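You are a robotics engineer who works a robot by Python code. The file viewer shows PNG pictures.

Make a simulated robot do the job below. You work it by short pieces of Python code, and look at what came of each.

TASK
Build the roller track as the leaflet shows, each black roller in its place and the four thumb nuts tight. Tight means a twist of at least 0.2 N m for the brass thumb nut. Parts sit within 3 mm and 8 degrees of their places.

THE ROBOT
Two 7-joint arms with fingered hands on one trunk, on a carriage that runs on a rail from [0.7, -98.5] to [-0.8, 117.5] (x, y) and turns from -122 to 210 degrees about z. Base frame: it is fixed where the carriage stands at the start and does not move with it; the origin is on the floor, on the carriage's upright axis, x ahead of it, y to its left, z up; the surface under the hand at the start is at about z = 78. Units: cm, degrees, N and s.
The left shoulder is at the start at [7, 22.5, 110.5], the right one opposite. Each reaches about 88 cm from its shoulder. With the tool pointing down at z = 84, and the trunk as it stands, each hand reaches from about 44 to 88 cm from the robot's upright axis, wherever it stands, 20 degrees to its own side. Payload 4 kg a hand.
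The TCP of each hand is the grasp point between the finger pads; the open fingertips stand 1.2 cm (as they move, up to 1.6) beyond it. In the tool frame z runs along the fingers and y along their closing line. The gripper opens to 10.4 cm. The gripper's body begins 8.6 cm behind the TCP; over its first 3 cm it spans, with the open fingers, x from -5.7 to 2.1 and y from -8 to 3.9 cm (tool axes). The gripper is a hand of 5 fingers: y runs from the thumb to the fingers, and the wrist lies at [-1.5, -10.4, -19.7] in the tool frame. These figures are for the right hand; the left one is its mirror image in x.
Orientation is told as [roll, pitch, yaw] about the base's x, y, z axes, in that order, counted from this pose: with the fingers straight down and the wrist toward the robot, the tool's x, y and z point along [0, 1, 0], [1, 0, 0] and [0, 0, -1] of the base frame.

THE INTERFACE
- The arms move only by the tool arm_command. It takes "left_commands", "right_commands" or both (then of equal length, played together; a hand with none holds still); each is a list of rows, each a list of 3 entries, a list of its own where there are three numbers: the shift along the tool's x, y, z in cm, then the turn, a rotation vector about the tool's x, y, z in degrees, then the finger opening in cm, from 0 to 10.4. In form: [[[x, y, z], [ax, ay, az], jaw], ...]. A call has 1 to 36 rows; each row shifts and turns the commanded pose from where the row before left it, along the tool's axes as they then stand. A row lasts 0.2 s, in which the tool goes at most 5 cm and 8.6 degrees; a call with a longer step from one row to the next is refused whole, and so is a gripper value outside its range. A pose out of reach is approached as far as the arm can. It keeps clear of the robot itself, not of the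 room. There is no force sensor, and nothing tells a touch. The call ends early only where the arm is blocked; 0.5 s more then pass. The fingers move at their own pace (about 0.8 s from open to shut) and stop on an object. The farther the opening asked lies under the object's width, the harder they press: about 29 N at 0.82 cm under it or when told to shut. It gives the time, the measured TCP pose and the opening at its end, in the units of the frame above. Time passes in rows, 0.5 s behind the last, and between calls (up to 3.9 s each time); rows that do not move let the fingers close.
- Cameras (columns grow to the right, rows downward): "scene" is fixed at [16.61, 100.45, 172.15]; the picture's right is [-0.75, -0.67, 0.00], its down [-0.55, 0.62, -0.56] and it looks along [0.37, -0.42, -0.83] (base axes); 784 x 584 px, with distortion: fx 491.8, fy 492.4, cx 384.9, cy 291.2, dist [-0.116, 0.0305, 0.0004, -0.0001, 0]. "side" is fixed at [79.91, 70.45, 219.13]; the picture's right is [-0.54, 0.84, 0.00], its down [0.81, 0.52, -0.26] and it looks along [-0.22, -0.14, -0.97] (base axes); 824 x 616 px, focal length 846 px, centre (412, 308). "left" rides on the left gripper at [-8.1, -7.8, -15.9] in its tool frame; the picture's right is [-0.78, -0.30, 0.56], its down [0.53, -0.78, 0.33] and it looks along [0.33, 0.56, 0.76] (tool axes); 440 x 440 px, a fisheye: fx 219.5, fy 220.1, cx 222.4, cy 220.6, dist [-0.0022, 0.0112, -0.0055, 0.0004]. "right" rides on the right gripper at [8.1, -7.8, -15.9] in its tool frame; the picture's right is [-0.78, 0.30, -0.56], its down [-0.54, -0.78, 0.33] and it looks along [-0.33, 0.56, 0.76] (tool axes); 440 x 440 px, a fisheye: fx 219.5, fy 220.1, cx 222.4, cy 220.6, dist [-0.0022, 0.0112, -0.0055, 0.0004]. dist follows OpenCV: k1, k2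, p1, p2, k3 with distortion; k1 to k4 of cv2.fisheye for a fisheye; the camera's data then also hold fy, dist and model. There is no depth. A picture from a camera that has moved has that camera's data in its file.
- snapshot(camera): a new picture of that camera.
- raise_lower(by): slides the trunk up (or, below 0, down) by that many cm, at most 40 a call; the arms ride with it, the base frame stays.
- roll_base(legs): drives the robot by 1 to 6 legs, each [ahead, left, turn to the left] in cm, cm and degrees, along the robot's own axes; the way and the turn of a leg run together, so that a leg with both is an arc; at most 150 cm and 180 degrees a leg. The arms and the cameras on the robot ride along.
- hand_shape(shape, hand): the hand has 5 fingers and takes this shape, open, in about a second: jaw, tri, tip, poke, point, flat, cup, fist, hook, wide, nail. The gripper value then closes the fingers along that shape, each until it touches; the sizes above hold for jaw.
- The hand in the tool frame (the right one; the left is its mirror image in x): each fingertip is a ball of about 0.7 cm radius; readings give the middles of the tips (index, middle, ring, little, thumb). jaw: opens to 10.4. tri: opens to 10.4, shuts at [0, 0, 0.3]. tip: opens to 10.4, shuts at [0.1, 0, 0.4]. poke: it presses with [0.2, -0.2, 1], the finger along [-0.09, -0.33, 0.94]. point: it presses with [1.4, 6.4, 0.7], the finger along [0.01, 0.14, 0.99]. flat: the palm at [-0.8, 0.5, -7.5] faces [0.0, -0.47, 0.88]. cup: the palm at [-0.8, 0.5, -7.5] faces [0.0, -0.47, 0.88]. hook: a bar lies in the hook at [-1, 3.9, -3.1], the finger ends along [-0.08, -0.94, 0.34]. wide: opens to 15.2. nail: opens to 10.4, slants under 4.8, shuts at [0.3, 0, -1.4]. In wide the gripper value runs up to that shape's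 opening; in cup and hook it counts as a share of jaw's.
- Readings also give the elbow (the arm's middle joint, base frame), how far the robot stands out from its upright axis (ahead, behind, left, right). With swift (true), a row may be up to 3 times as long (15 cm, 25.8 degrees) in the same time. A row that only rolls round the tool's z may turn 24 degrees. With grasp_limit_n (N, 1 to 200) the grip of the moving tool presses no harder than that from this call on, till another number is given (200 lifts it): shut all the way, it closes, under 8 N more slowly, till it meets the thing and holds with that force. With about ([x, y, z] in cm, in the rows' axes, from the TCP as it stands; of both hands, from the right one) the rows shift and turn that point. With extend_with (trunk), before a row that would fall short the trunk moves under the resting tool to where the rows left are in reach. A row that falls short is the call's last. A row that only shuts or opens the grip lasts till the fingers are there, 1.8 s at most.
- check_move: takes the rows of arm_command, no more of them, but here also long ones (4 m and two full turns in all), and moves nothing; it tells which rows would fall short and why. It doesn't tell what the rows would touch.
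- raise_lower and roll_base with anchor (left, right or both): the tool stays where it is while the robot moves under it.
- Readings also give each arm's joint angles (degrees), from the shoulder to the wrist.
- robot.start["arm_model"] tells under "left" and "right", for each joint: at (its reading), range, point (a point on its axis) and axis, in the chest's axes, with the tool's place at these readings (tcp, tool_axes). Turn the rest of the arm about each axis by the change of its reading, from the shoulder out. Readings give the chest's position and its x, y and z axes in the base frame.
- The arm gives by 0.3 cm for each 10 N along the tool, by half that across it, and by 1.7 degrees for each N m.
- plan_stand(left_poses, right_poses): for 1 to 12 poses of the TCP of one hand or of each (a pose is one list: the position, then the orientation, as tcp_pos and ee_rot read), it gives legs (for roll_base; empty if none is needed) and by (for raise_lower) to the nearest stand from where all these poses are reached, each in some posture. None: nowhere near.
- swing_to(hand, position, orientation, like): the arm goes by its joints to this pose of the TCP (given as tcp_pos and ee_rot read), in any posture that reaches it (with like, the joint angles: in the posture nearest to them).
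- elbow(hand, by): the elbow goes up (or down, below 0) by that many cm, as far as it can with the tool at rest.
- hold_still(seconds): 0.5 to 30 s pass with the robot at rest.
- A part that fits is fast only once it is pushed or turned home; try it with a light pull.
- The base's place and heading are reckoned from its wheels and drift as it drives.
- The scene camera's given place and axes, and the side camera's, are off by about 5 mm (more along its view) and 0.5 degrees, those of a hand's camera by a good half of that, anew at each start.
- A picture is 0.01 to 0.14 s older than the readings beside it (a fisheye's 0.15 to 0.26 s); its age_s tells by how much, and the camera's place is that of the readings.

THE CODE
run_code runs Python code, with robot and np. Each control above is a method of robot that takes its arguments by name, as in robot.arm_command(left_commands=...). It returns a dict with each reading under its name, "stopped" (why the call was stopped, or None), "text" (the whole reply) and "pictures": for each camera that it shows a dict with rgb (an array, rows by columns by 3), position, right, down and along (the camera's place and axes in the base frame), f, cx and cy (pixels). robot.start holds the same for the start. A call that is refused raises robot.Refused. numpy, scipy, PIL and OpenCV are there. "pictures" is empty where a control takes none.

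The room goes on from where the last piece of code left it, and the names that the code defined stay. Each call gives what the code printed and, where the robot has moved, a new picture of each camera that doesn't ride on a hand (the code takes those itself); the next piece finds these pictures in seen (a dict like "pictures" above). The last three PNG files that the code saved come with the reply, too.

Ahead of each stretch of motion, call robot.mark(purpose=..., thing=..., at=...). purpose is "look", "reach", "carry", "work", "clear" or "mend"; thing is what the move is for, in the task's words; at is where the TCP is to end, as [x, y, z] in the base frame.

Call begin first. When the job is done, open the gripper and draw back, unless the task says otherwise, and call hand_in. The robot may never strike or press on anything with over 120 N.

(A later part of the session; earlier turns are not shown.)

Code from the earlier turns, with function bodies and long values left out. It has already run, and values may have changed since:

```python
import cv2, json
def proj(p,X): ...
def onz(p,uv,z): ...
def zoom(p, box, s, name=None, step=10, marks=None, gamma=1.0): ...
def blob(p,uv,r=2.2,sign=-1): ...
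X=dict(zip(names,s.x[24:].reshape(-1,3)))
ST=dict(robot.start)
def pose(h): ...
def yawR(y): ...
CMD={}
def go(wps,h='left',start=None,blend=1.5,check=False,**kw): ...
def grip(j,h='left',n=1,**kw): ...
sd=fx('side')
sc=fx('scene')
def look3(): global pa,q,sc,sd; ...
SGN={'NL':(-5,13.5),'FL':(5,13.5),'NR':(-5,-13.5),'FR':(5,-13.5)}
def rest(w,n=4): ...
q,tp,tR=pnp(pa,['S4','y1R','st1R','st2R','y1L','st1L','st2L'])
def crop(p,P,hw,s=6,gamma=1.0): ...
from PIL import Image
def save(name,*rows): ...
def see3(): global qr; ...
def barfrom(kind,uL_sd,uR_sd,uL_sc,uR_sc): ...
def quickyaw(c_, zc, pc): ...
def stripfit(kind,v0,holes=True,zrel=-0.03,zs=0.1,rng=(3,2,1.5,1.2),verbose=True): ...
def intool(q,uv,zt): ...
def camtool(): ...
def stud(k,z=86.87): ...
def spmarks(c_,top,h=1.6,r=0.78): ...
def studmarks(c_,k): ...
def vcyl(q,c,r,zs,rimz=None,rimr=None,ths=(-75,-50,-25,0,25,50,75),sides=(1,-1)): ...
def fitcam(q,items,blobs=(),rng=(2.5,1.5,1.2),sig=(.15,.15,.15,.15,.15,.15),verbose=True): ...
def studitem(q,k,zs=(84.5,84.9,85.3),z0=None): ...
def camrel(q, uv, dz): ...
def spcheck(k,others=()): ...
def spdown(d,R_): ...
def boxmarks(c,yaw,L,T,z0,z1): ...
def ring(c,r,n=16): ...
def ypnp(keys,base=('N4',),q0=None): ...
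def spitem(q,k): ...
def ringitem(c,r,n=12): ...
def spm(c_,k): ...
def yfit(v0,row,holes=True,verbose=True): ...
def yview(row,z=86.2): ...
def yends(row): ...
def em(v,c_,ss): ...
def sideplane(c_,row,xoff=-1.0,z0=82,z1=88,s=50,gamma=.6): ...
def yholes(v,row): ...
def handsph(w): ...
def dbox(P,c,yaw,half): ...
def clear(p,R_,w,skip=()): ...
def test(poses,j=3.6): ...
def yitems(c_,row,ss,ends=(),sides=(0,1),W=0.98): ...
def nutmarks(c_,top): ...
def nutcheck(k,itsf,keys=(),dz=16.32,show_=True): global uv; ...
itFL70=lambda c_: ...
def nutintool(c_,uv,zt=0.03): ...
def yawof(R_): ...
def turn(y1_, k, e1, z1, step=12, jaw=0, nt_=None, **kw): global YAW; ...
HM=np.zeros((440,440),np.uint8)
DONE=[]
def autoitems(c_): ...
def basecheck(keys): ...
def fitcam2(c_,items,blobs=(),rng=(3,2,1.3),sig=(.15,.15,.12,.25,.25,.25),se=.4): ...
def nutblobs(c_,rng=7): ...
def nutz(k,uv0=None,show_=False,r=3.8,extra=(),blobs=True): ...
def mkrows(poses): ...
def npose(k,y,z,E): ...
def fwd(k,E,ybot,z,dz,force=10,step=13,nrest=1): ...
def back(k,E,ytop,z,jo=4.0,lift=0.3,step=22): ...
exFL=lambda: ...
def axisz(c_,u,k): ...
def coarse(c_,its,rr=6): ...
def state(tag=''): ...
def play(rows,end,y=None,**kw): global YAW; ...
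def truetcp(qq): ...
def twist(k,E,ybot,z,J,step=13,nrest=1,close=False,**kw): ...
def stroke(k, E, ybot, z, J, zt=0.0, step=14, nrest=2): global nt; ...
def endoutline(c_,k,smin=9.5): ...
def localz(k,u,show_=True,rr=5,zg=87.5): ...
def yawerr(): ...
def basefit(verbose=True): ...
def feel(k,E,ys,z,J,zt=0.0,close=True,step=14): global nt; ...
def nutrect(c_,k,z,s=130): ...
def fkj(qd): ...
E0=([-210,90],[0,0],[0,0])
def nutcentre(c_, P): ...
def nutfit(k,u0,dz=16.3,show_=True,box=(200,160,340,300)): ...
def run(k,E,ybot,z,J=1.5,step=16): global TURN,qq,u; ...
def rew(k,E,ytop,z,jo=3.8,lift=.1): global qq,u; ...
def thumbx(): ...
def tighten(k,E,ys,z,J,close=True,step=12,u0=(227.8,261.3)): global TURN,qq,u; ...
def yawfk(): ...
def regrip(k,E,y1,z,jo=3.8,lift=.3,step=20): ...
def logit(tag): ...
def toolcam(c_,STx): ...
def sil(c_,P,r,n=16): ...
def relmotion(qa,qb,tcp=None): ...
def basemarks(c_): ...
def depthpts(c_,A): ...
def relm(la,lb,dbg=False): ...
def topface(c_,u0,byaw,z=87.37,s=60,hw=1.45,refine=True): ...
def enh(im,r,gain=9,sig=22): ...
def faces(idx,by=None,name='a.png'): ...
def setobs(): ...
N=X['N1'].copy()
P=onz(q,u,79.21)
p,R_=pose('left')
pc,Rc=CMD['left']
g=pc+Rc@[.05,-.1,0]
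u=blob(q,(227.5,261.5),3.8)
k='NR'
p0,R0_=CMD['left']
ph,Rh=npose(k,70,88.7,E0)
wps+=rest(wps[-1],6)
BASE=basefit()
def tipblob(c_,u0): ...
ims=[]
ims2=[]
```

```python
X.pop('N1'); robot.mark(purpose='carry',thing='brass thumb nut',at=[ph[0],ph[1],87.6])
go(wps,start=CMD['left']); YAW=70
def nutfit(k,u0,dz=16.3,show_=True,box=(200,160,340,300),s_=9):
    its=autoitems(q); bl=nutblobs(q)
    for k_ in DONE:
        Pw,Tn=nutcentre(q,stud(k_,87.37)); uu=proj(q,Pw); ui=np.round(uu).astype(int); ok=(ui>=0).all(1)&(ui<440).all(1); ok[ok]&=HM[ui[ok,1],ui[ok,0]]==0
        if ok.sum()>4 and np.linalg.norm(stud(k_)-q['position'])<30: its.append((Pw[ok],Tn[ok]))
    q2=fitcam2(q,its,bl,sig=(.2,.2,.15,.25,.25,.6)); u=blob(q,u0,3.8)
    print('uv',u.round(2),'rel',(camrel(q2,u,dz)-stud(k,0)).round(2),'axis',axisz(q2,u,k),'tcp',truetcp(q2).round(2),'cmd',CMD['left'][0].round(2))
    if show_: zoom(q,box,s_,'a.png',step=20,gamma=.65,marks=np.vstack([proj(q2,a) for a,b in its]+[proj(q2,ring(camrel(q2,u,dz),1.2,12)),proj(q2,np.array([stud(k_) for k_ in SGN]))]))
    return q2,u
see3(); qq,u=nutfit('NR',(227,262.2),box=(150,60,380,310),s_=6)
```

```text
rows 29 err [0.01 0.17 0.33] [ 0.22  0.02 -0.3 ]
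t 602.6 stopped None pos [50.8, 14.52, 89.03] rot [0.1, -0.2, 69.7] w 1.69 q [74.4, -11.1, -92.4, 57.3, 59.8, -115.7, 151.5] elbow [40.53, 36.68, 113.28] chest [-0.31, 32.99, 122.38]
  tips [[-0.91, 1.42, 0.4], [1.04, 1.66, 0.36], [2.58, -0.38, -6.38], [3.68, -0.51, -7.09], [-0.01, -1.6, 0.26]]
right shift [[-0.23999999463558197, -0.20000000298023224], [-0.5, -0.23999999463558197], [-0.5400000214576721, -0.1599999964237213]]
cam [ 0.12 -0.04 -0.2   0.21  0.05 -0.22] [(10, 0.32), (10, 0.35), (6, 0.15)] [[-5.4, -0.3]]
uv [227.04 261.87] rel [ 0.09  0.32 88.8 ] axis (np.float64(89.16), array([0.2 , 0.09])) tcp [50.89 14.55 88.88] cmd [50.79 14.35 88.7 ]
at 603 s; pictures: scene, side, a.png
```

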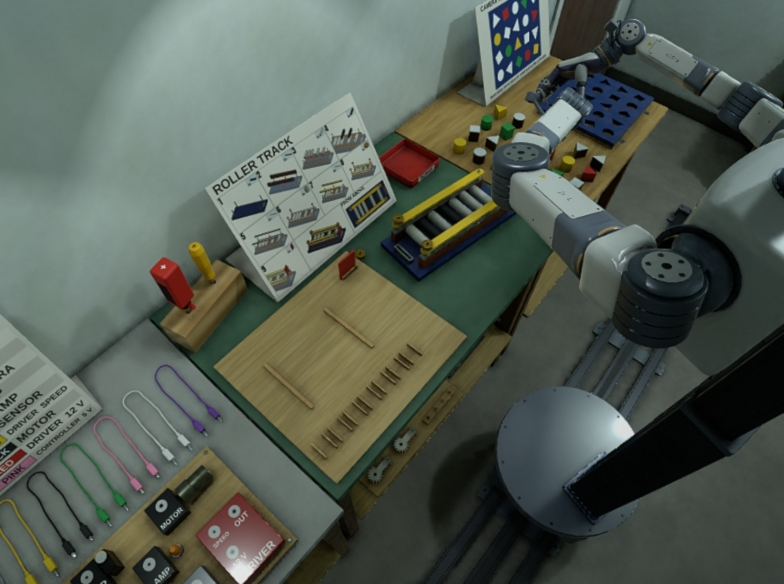

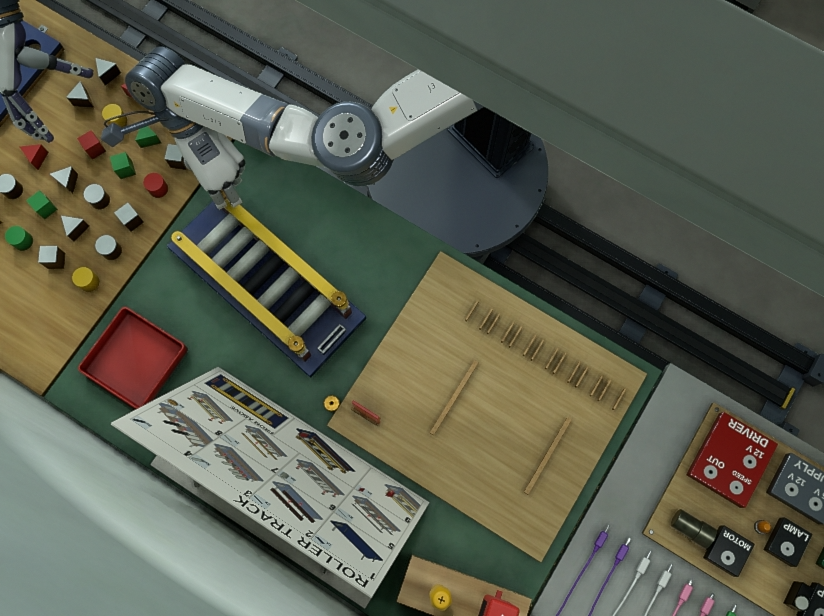

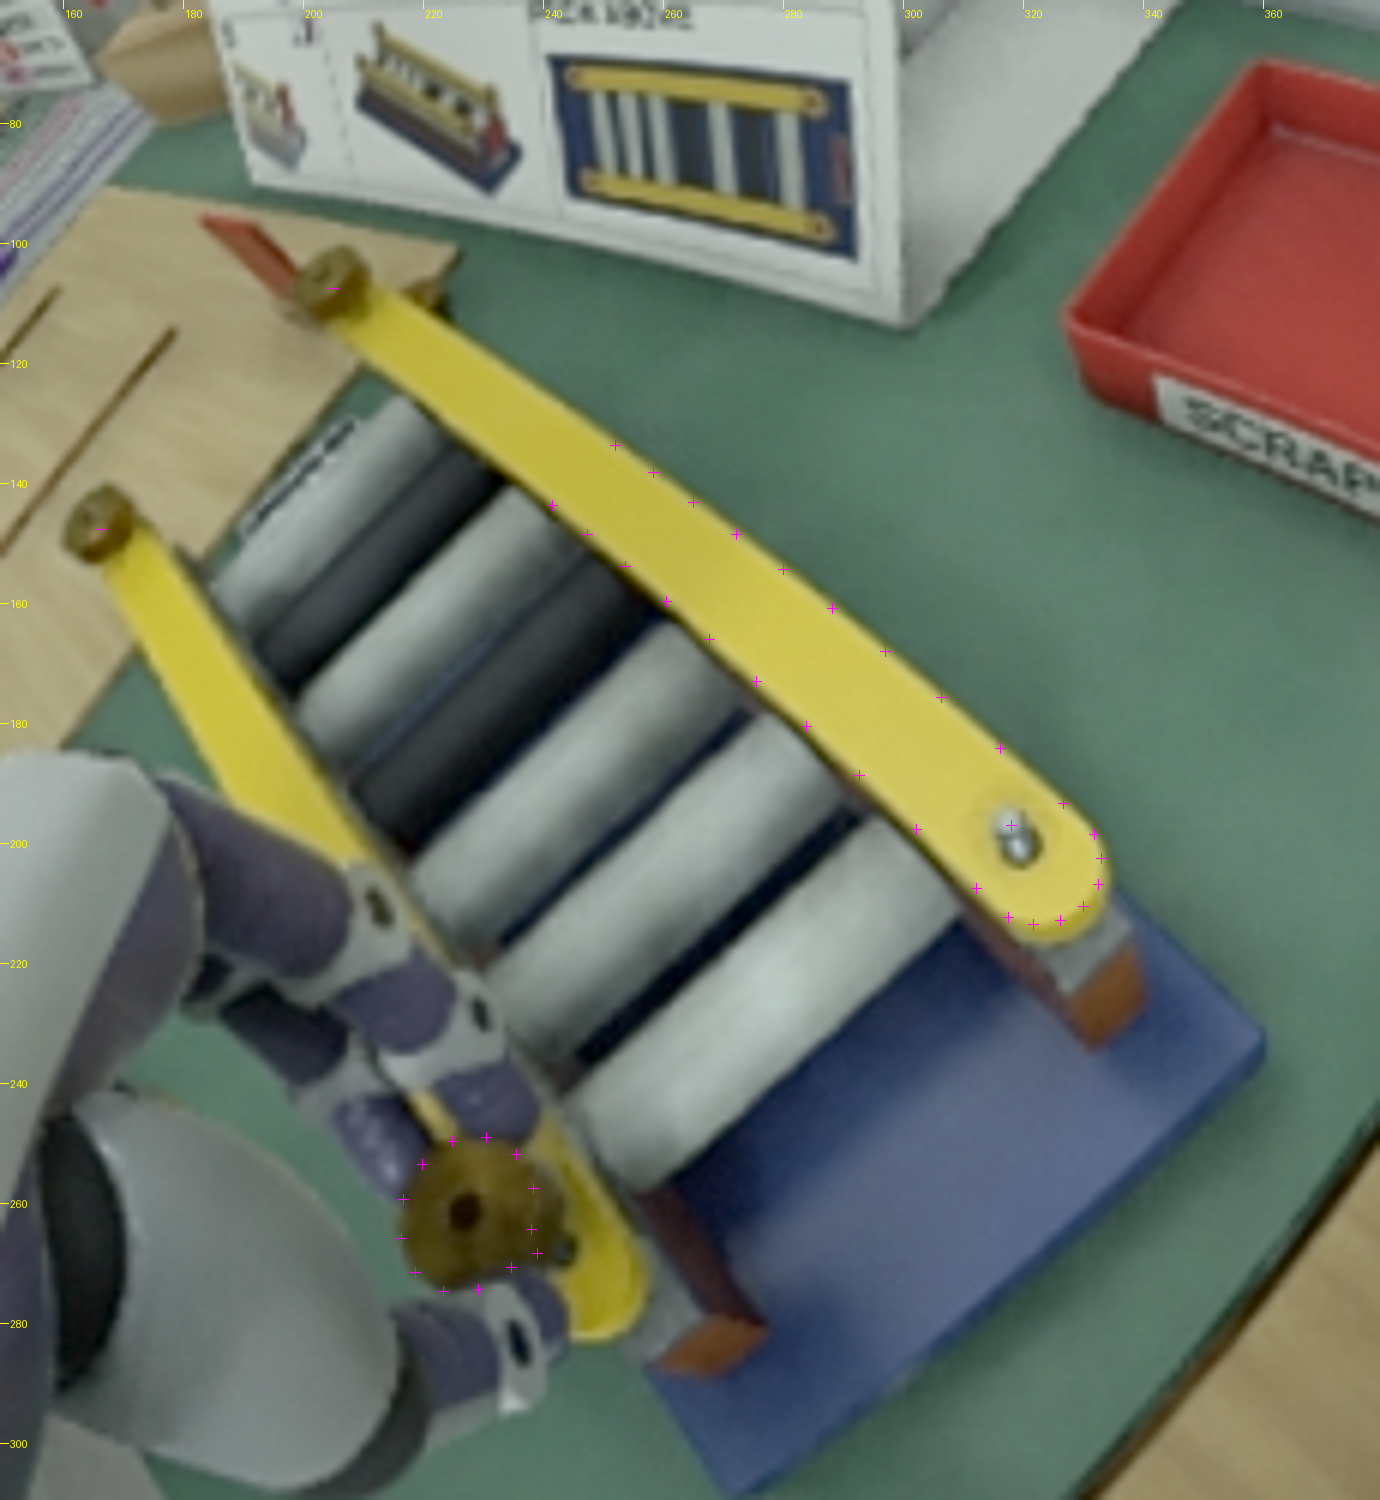

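```python
def fitR(k,u0,extra_items=(),show_=True,box=(205,235,275,300),s_=16):
    its=autoitems(q)+list(extra_items); bl=[]
    for k_ in ('FR','NR'):
        if k_!=k and k_ not in DONE:
            u0_=proj(qq,stud(k_)); bl.append((stud(k_),np.array(STUDPX)))
    q2=fitcam2(q,its,bl,sig=(.2,.2,.15,.25,.25,.5)); u=blob(q,u0,3.8)
    print('uv',u.round(2),'rel',(camrel(q2,u,16.3)-stud(k,0)).round(2),'axis',axisz(q2,u,k),'tcp',truetcp(q2).round(2),'cmd',CMD['left'][0].round(2))
    if show_: zoom(q,box,s_,'a.png',step=10,gamma=.65,marks=np.vstack([proj(q2,a) for a,b in its]+[proj(q2,ring(stud(k,86.15),.4,8)),proj(q2,stud(k)[None])]))
    return q2,u
zoom(q,(305,185,335,215),25,'b.png',step=5,marks=np.vstack([proj(qq,ring(stud('FR'),.22,6)),proj(qq,ring(stud('FR',86.15),.4,8))]))
STUDPX=proj(qq,stud('FR'))
ex=list(yitems(q,'N',[0,2,4,6,8,10],ends=[(-1,[-30,-10,10,30,50,70,88])]))
qq,u=fitR('NR',u,ex)
```

```text
cam [ 0.09 -0.08 -0.07  0.    0.18 -0.17] [(10, 0.46), (10, 0.27), (6, 0.16), (6, 0.36), (6, 0.34), (5, 0.15)] [[0.1, 0.1]]
uv [227.04 261.87] rel [ 0.07  0.26 88.96] axis (np.float64(89.26), array([0.16, 0.07])) tcp [50.86 14.5  89.02] cmd [50.79 14.35 88.7 ]
at 603 s; pictures: b.png, a.png
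```

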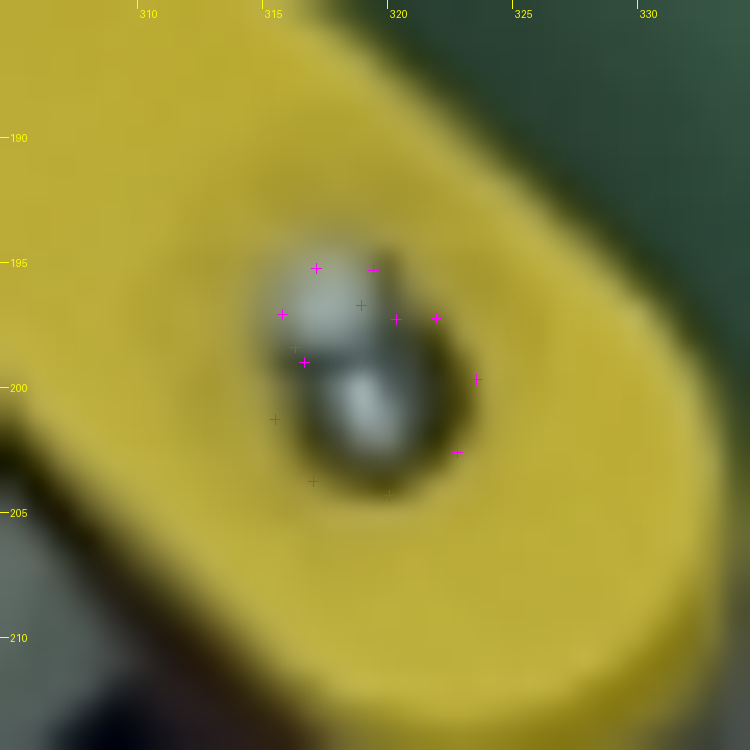

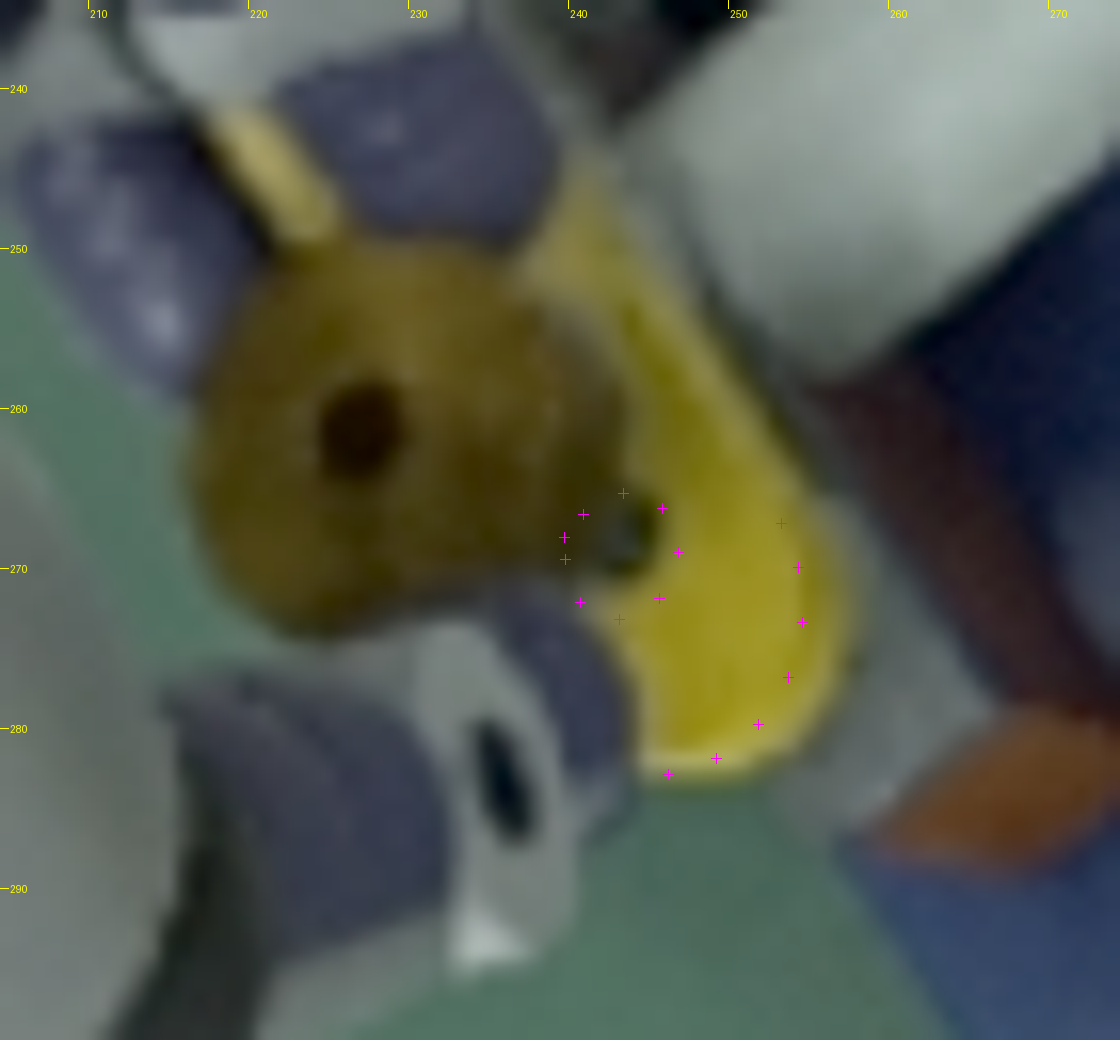

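```python
pc,Rc=CMD['left']; g=pc+[-.05,-.19,0]; g1=g.copy(); g1[2]=88.2; g[2]=87.8
go([(g1,Rc,0,.4),(g,Rc,0,.2)]+rest((g,Rc,0),3),start=CMD['left'],blend=.6)
look3(); qq,u=nutfit('NR',u,show_=False); STUDPX=blob(q,proj(qq,stud('FR'))+[-.5,-.4],2.2,sign=1); print(STUDPX,proj(qq,stud('FR')))
STUDPX=proj(qq,stud('FR'))+[-.6,-.4]
qq,u=fitR('NR',u,list(yitems(q,'N',[0,2,4,6,8,10],ends=[(-1,[-10,10,30,50,70,88])]))); state()
```

```text
rows 5 err [-0.09  0.08  0.24] [ 0.32 -0.01 -0.4 ]
t 603.7 stopped None pos [50.65, 14.24, 88.04] rot [0.1, -0.3, 69.6] w 1.8 q [73.5, -11.9, -92.8, 55.8, 59.1, -114.8, 151.1] elbow [40.53, 36.09, 112.8] chest [-0.3, 32.98, 122.38]
  tips [[-0.91, 1.42, 0.4], [1.03, 1.62, 0.39], [2.58, -0.38, -6.38], [3.68, -0.51, -7.09], [-0.01, -1.6, 0.26]]
cam [ 0.18  0.05  0.05  0.31  0.   -0.09] [(10, 0.51), (10, 0.26), (6, 0.14), (2, 0.5)] [[-5.1, -0.2]]
uv [226.94 262.05] rel [-0.05  0.06 88.04] axis (np.float64(88.14), array([-0.02, -0.01])) tcp [50.84 14.33 88.14] cmd [50.74 14.16 87.8 ]
[311.01 187.04] [314.98 191.03]
cam [ 0.19 -0.01  0.    0.09 -0.05  0.09] [(10, 0.55), (10, 0.21), (6, 0.3), (2, 0.55), (6, 0.3), (6, 0.37), (6, 0.08)] [[0.1, 0.2]]
uv [226.94 262.05] rel [-0.02 -0.03 88.04] axis (np.float64(88.02), array([-0.03, -0.01])) tcp [50.85 14.27 88.09] cmd [50.74 14.16 87.8 ]
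 yaw 70 err tool [ 0.11  0.04 -0.24] rot [ 0.32 -0.01 -0.4 ] w 1.8 tips [[-0.91, 1.42], [1.03, 1.62], [-0.01, -1.6]]
at 604 s; pictures: scene, side, a.png
```

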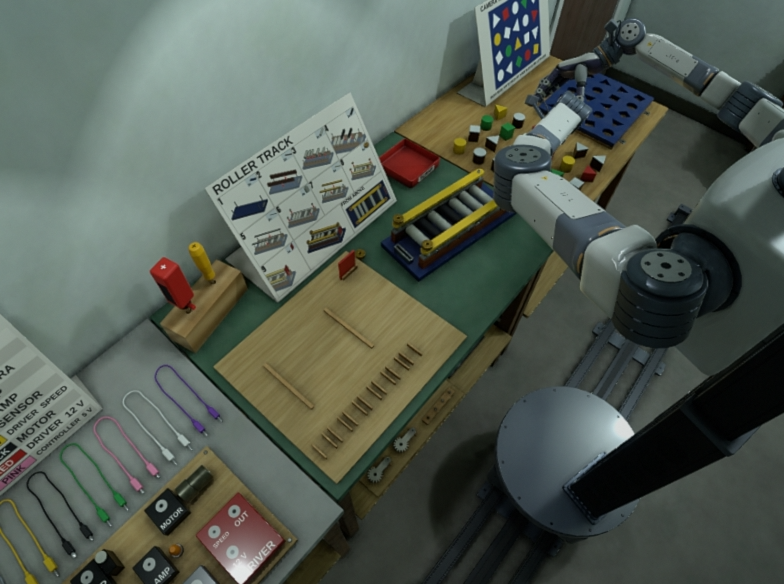

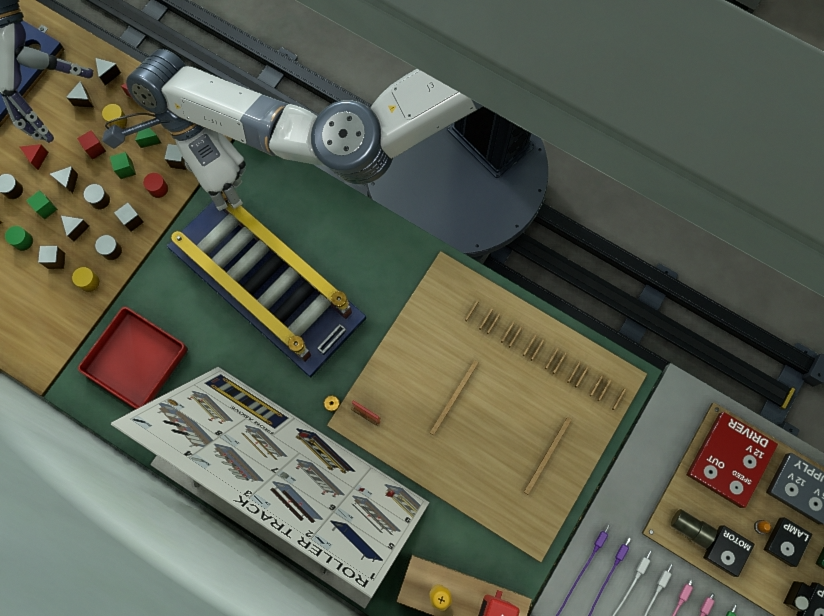

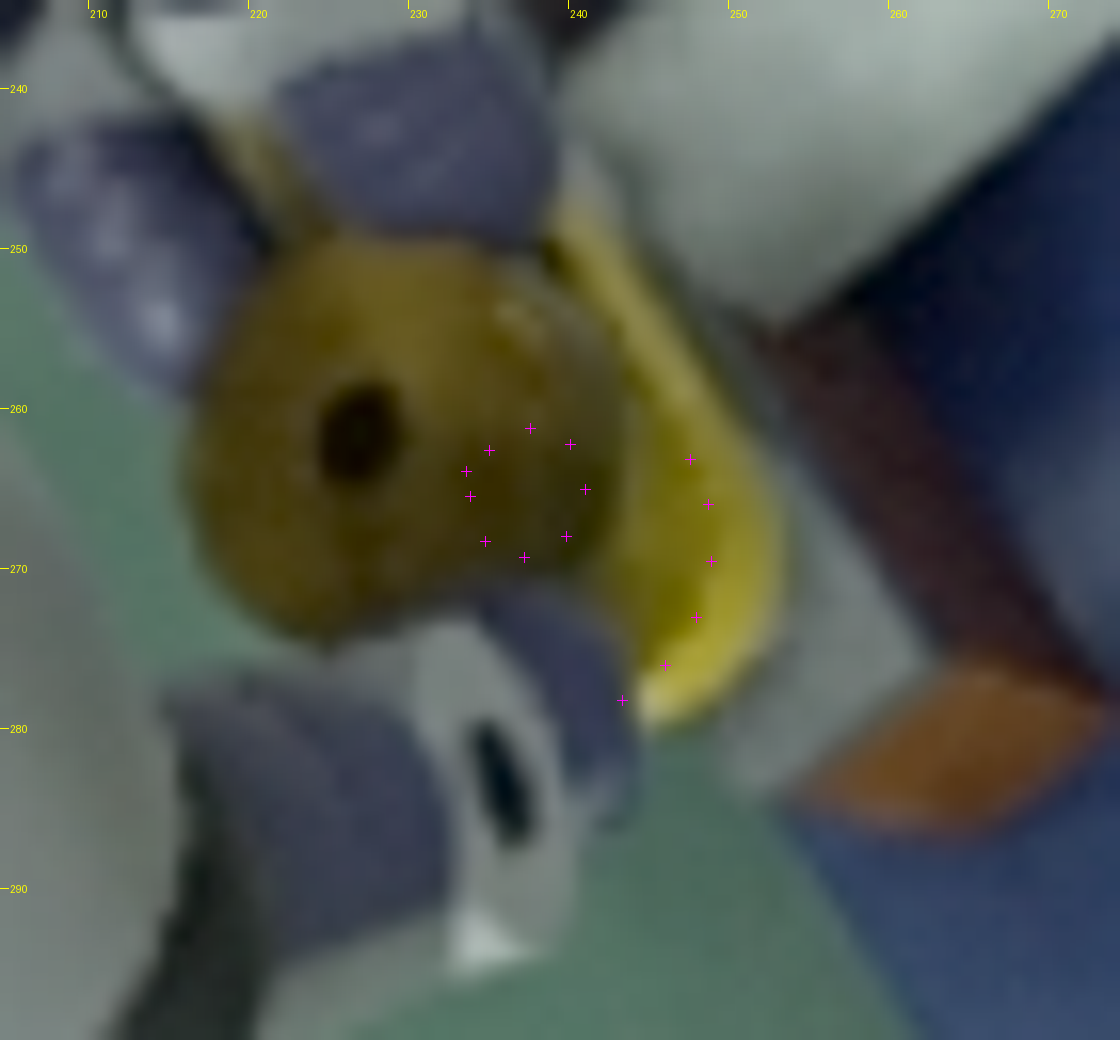

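```python
pc,Rc=CMD['left']; g=pc+[.02,.03,-.38]
go([(g,Rc,0,.15)]+rest((g,Rc,0),2),start=CMD['left'],blend=.6)
look3(); qq,u=nutfit('NR',u,box=(205,235,275,300),s_=14); state()
```

```text
rows 4 err [0.01 0.12 0.41] [ 0.19 -0.07 -0.3 ]
t 604.7 stopped None pos [50.77, 14.31, 87.83] rot [0.0, -0.2, 69.7] w 1.86 q [73.3, -12.1, -92.9, 55.4, 58.8, -114.6, 151.1] elbow [40.24, 35.92, 112.79] chest [-0.32, 33.0, 122.39]
  tips [[-0.91, 1.42, 0.4], [1.03, 1.62, 0.39], [2.58, -0.38, -6.38], [3.68, -0.51, -7.09], [-0.01, -1.6, 0.26]]
cam [ 0.06  0.11 -0.04  0.18  0.1  -0.11] [(10, 0.58), (10, 0.25), (6, 0.17), (2, 0.32)] [[-5.1, -0.0]]
uv [226.8  262.25] rel [-0.05  0.06 87.76] axis (np.float64(87.86), array([-0.02, -0.01])) tcp [50.82 14.25 87.84] cmd [50.76 14.19 87.42]
 yaw 70 err tool [ 0.03  0.12 -0.41] rot [ 0.19 -0.07 -0.3 ] w 1.86 tips [[-0.91, 1.42], [1.03, 1.62], [-0.01, -1.6]]
at 605 s; pictures: scene, side, a.png
```

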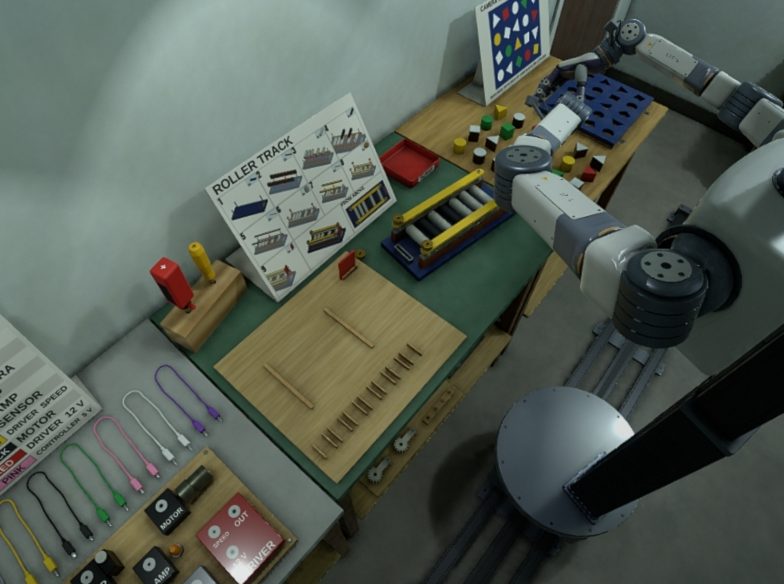

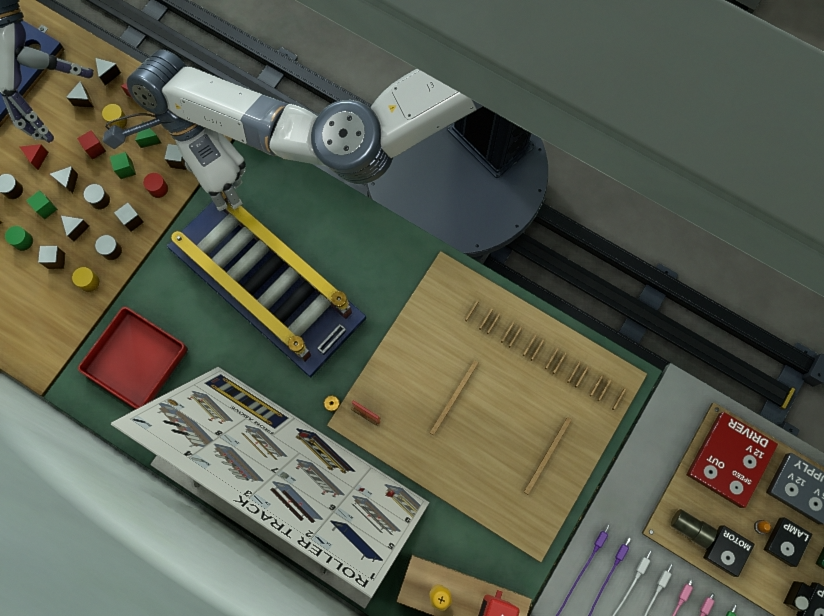

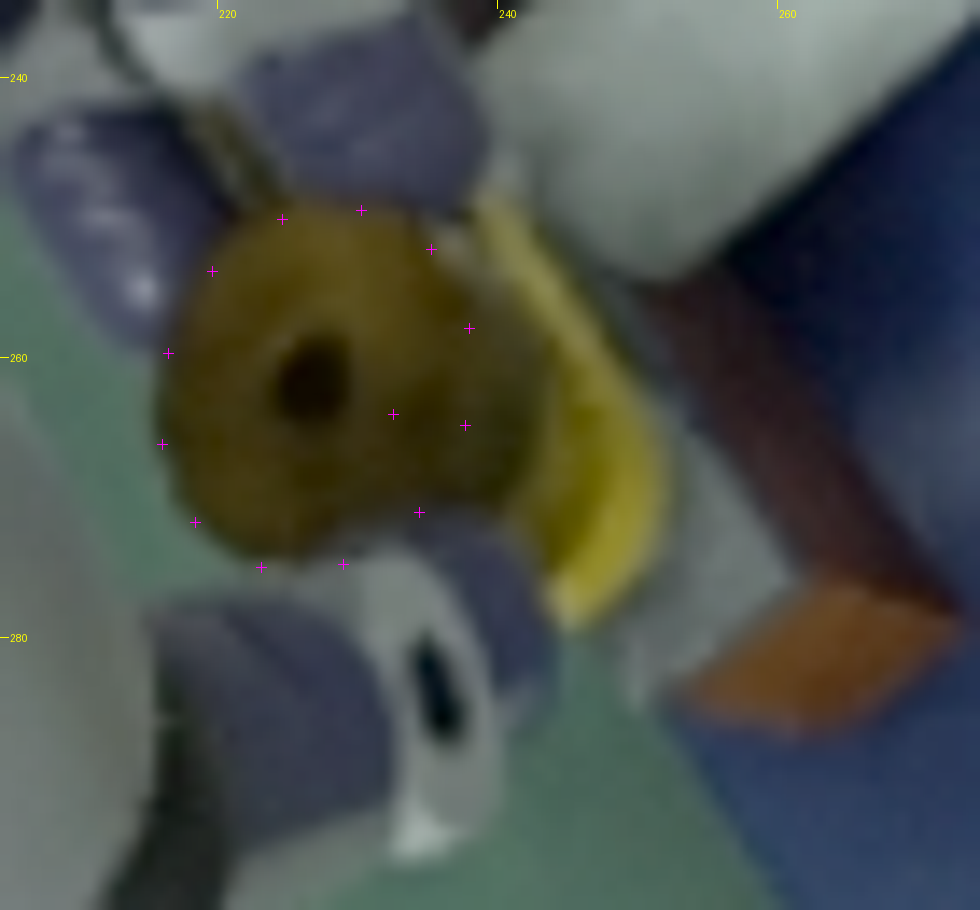

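```python
robot.mark(purpose='work',thing='brass thumb nut',at=list(stud('NR',87.4)))
nt=np.array([.03,.05,0]); e70=(CMD['left'][0]-npose('NR',70,87.42,E0)[0])[:2]; print(e70)
ENR=([-190,-60,70],[e70[0]+.0,e70[0]+.08,e70[0]],[e70[1]+.05,e70[1]+.05,e70[1]])
TURN=0; LOG=[]
twist('NR',ENR,-50,87.45,1.3,step=12,nrest=2,grasp_limit_n=14); TURN+=120
look3(); qq,u=nutfit('NR',u,box=(200,230,270,300))
if np.hypot(*(u-[226.8,262.2]))<1.8 and abs(thumbx())<.25:
    twist('NR',ENR,-185,87.42,1.3,step=14,nrest=2); TURN+=135
    look3(); qq,u=nutfit('NR',u,box=(200,230,270,300)); print(ST['left_joint angles'],ST['left_elbow'])
```

```text
[-0.02 -0.14]
t 607.1 yaw -50 err tool [-0.01 -0.22 -0.42] rot [ 0.19 -0.23 -0.3 ] w 1.87 tips [[-0.88, 1.49], [1.04, 1.62], [-0.01, -1.6]]
cam [ 0.25 -0.09  0.07 -0.03 -0.05 -0.18] [(10, 0.06)] [[-4.5, -3.4]]
uv [225.81 261.88] rel [ 0.42  0.04 87.79] axis (np.float64(88.38), array([0.  , 0.07])) tcp [50.91 14.38 87.83] cmd [50.77 14.31 87.45]
t 609.8 yaw -185 err tool [-0.1  -0.02 -0.35] rot [-0.31 -0.07 -0.3 ] w 1.76 tips [[-0.88, 1.49], [0.83, 1.61], [-0.07, -1.59]]
cam [ 0.03  0.21  0.04 -0.23  0.11  0.09] [(10, 0.58), (10, 0.25), (7, 0.05), (14, 0.15), (13, 0.2)] []
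uv [226.75 262.27] rel [-0.05 -0.02 87.65] axis (np.float64(87.72), array([-0.01,  0.01])) tcp [50.88 14.57 87.74] cmd [50.81 14.32 87.42]
[76.6, -12.6, -95.5, 24.5, 114.0, -102.2, -132.5] [40.84, 35.61, 114.89]
at 610 s; pictures: scene, side, a.png
```

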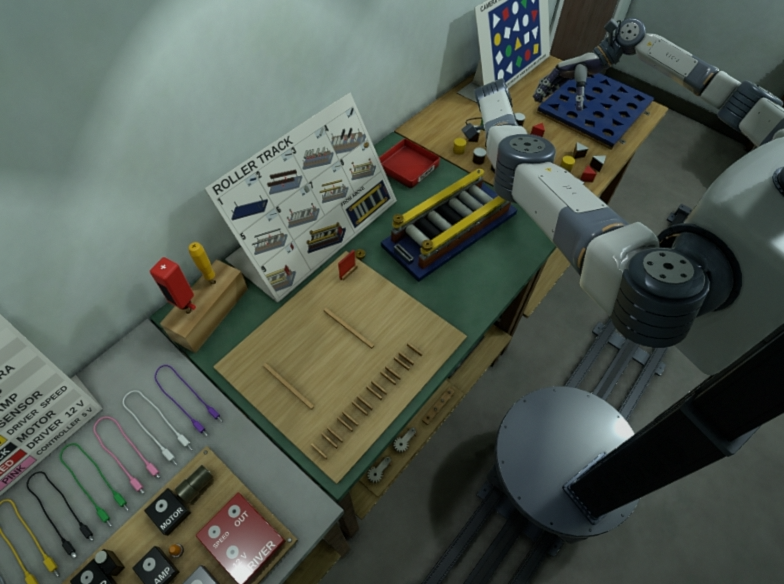

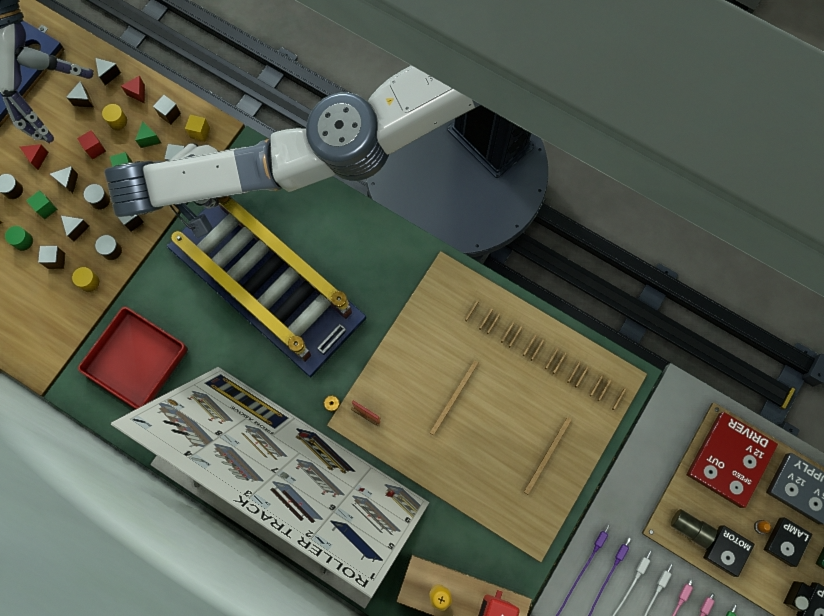

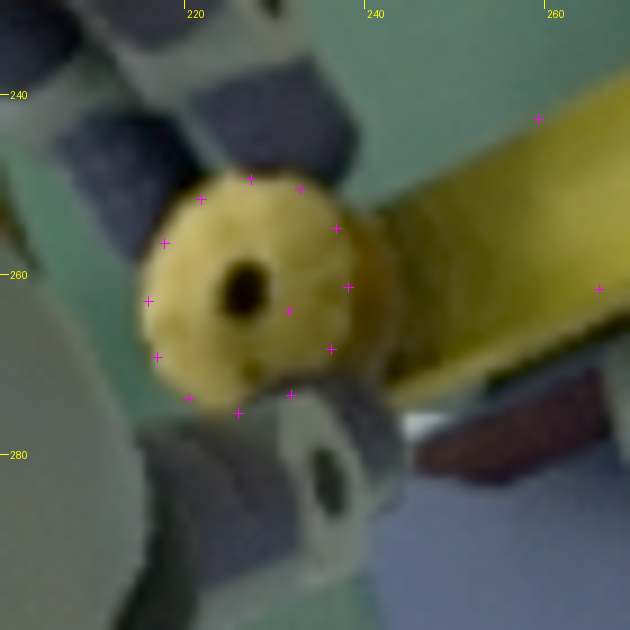

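```python
def run(k,E,ybot,z,J=1.3,step=16):
    global TURN,qq,u
    d=YAW-ybot; twist(k,E,ybot,z,J,step=step,nrest=2,close=True); TURN+=d
    look3(); LOG.append(('run%d'%TURN,YAW,q,dict(ST),CMD['left'])); qq,u=nutfit(k,(227,262),show_=False); print('TURN',TURN)
    return abs(thumbx())<0.25 and np.hypot(*(u-[227,262.2]))<2.5
def rew(k,E,ytop,z,jo=3.6,lift=.1):
    global qq,u
    back(k,E,ytop,z,jo=jo,lift=lift); look3(); LOG.append(('open%d'%TURN,YAW,q,dict(ST),CMD['left'])); qq,u=nutfit(k,(227.5,262.5),show_=False); print('  in tool',nutintool(q,u,0.0).round(2))
    return np.hypot(*(u-[227.3,262.3]))<2.6
def faces(idx,name='a.png'):
    A_=[];B2=[]
    for i in idx:
        im,r=topface(LOG[i][2],(227.3,262),BASE[2],s=50,z=LOG[i][4][0][2]+.2); a=np.clip(255*(np.clip(im,0,255)/np.percentile(im[r<1],98))**.9*.9,0,255).astype(np.uint8).copy(); cv2.putText(a,'%d %s'%(i,LOG[i][0]),(2,12),0,.4,(255,0,255)); A_.append(a); B2.append(enh(im,r,sig=18,gain=7))
    save(name,A_,B2); im=Image.open(name); f_=min(2,1750/im.width); im.resize((int(im.width*f_),int(im.height*f_)),Image.BICUBIC).save(name)
ok=True
for z in (87.42,87.36):
    if ok: ok=rew('NR',ENR,70,z)
    if ok: ok=run('NR',ENR,-185,z-.04)
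print(ok); faces(range(len(LOG)))
```

```text
t 614.4 yaw 70 err tool [-0.03  0.05 -0.26] rot [ 0.12 -0.26 -0.2 ] w 3.8 tips [[-0.9, 2.53], [0.75, 2.54], [-0.02, -2.62]]
cam [ 0.17  0.13  0.05  0.25  0.04 -0.08] [(10, 0.52), (10, 0.25), (6, 0.14), (2, 0.48)] [[-5.1, -0.1]]
uv [226.26 261.78] rel [-0.04  0.12 87.63] axis (np.float64(87.81), array([0.01, 0.01])) tcp [50.92 14.31 87.72] cmd [50.76 14.19 87.42]
  in tool [0.21 0.08 0.  ]
t 618.9 yaw -185 err tool [ 0.03  0.1  -0.36] rot [-0.39  0.14 -0.2 ] w 1.94 tips [[-0.95, 1.48], [0.92, 1.34], [-0.03, -1.76]]
cam [ 0.04  0.05 -0.04 -0.29  0.13 -0.07] [(10, 0.55), (10, 0.28), (7, 0.09), (14, 0.12), (12, 0.23)] []
uv [227.43 261.89] rel [-0.07  0.   87.56] axis (np.float64(87.63), array([-0.03,  0.04])) tcp [50.78 14.44 87.66] cmd [50.81 14.32 87.38]
TURN 510
t 623.3 yaw 70 err tool [ 0.2   0.01 -0.28] rot [-0.03 -0.09 -0.2 ] w 3.55 tips [[-0.84, 2.53], [0.78, 2.5], [0.03, -2.66]]
cam [ 0.28  0.09  0.    0.16  0.1  -0.04] [(10, 0.6), (10, 0.23), (7, 0.14), (2, 0.38)] [[-5.0, 0.0]]
uv [226.1  261.27] rel [-0.07  0.12 87.58] axis (np.float64(87.78), array([-0.01, -0.01])) tcp [50.79 14.23 87.66] cmd [50.76 14.19 87.36]
  in tool [0.15 0.19 0.  ]
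t 628.4 yaw -185 err tool [-0.16  0.12 -0.31] rot [-0.1   0.01 -0.1 ] w 2.01 tips [[-0.82, 1.51], [0.82, 1.66], [-0.01, -1.59]]
cam [ 0.06  0.27 -0.07 -0.29  0.14 -0.06] [(10, 0.49), (10, 0.21), (7, 0.03), (14, 0.19), (13, 0.19)] []
uv [225.19 261.91] rel [-0.09 -0.03 87.45] axis (np.float64(87.58), array([-0.02,  0.03])) tcp [50.97 14.65 87.55] cmd [50.81 14.32 87.32]
TURN 765
True
at 628 s; pictures: scene, side, a.png
```

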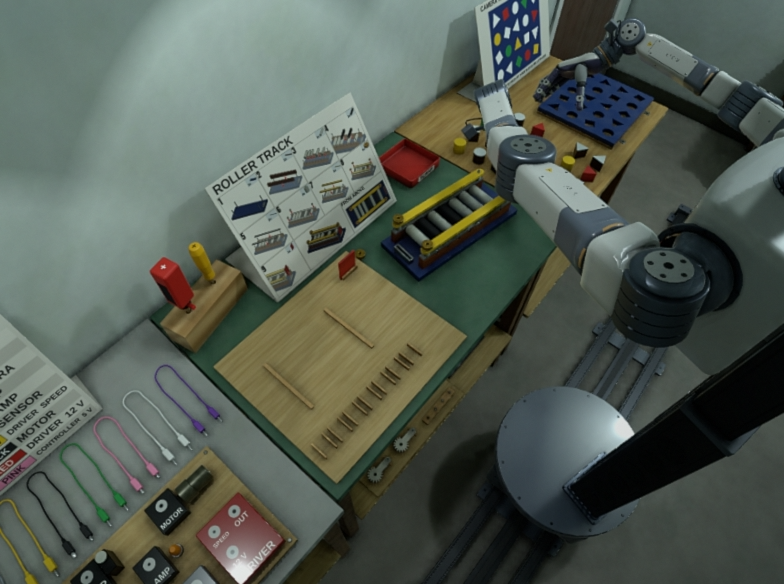

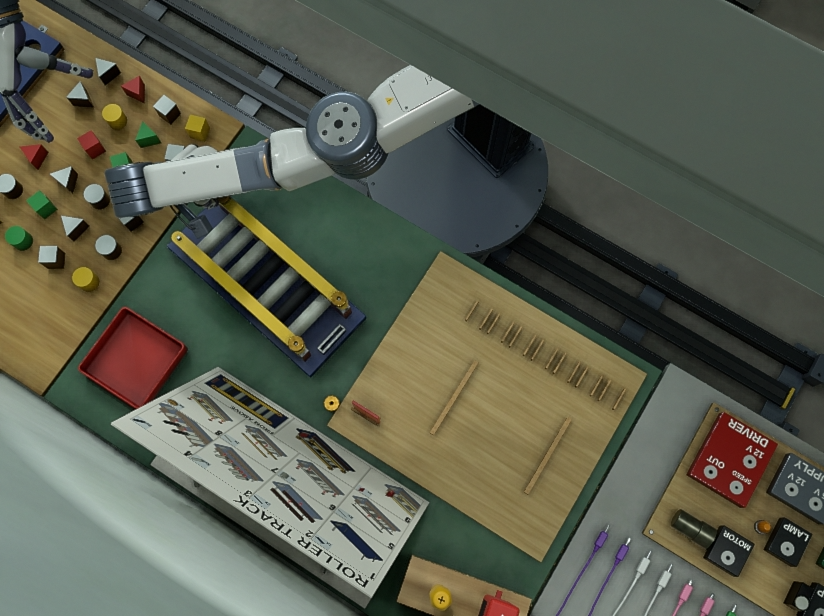

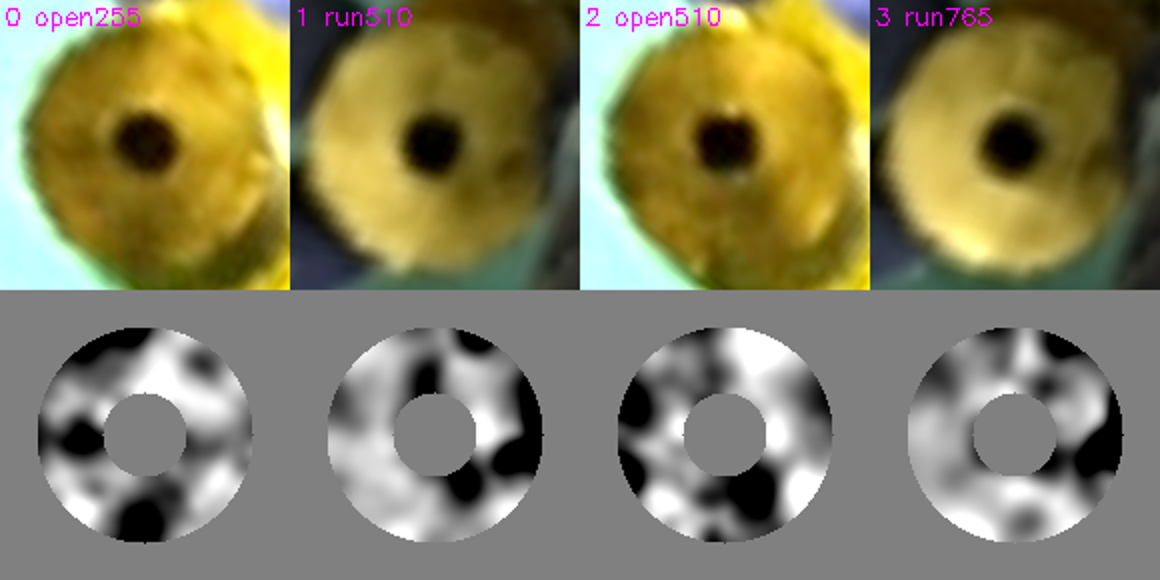

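```python
ENR=([-190,-60,70],[e70[0]+.03,e70[0]+.04,e70[0]-.05],[e70[1]-.05,e70[1]+.04,e70[1]+.08])
for z in (87.28,87.22):
    if ok: ok=rew('NR',ENR,70,z)
    if ok: ok=run('NR',ENR,-185,z-.02)
print(ok); faces(range(2,len(LOG)))
```

```text
t 632.6 yaw 70 err tool [ 0.14  0.01 -0.34] rot [-0.09  0.03 -0.3 ] w 3.8 tips [[-0.89, 2.52], [0.91, 2.58], [0.0, -2.62]]
cam [ 0.03  0.04 -0.06  0.16  0.11  0.02] [(9, 0.6), (10, 0.21), (6, 0.13), (2, 0.26)] [[-5.2, -0.0]]
uv [227.31 261.47] rel [-0.05  0.09 87.57] axis (np.float64(87.72), array([-0.01, -0.  ])) tcp [50.7  14.28 87.64] cmd [50.71 14.27 87.28]
  in tool [0.02 0.16 0.  ]
t 637.2 yaw -185 err tool [-0.09 -0.05 -0.36] rot [-0.28  0.23  0.  ] w 2.04 tips [[-0.84, 1.65], [0.92, 1.42], [0.14, -1.61]]
cam [ 0.    0.2  -0.03 -0.13  0.11 -0.06] [(10, 0.62), (10, 0.21), (7, 0.06), (14, 0.13), (12, 0.22)] []
uv [227.93 261.31] rel [-0.03  0.02 87.49] axis (np.float64(87.51), array([-0.02,  0.03])) tcp [50.86 14.45 87.57] cmd [50.83 14.23 87.26]
TURN 1020
t 641.6 yaw 70 err tool [ 0.15  0.05 -0.53] rot [ 0.19 -0.07 -0.1 ] w 3.78 tips [[-0.8, 2.5], [0.94, 2.47], [0.07, -2.57]]
cam [ 0.17  0.08  0.03  0.27  0.04 -0.18] [(10, 0.54), (10, 0.24), (6, 0.12), (2, 0.42)] [[-5.2, -0.1]]
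uv [227.96 263.46] rel [ 0.02  0.04 87.57] axis (np.float64(87.6), array([0.03, 0.02])) tcp [50.88 14.45 87.66] cmd [50.71 14.27 87.22]
  in tool [ 0.03 -0.09  0.  ]
t 646.4 yaw -185 err tool [-0.23  0.02 -0.34] rot [ 0.12  0.19 -0.3 ] w 1.92 tips [[-0.89, 1.56], [0.9, 1.64], [-0.13, -1.61]]
cam [-0.    0.28 -0.11 -0.35  0.17 -0.25] [(10, 0.5), (10, 0.32), (7, 0.06), (14, 0.17), (13, 0.23)] []
uv [227.63 261.88] rel [-0.01  0.06 87.45] axis (np.float64(87.41), array([-0.03,  0.04])) tcp [50.83 14.52 87.56] cmd [50.83 14.23 87.2 ]
TURN 1275
True
at 646 s; pictures: scene, side, a.png
```

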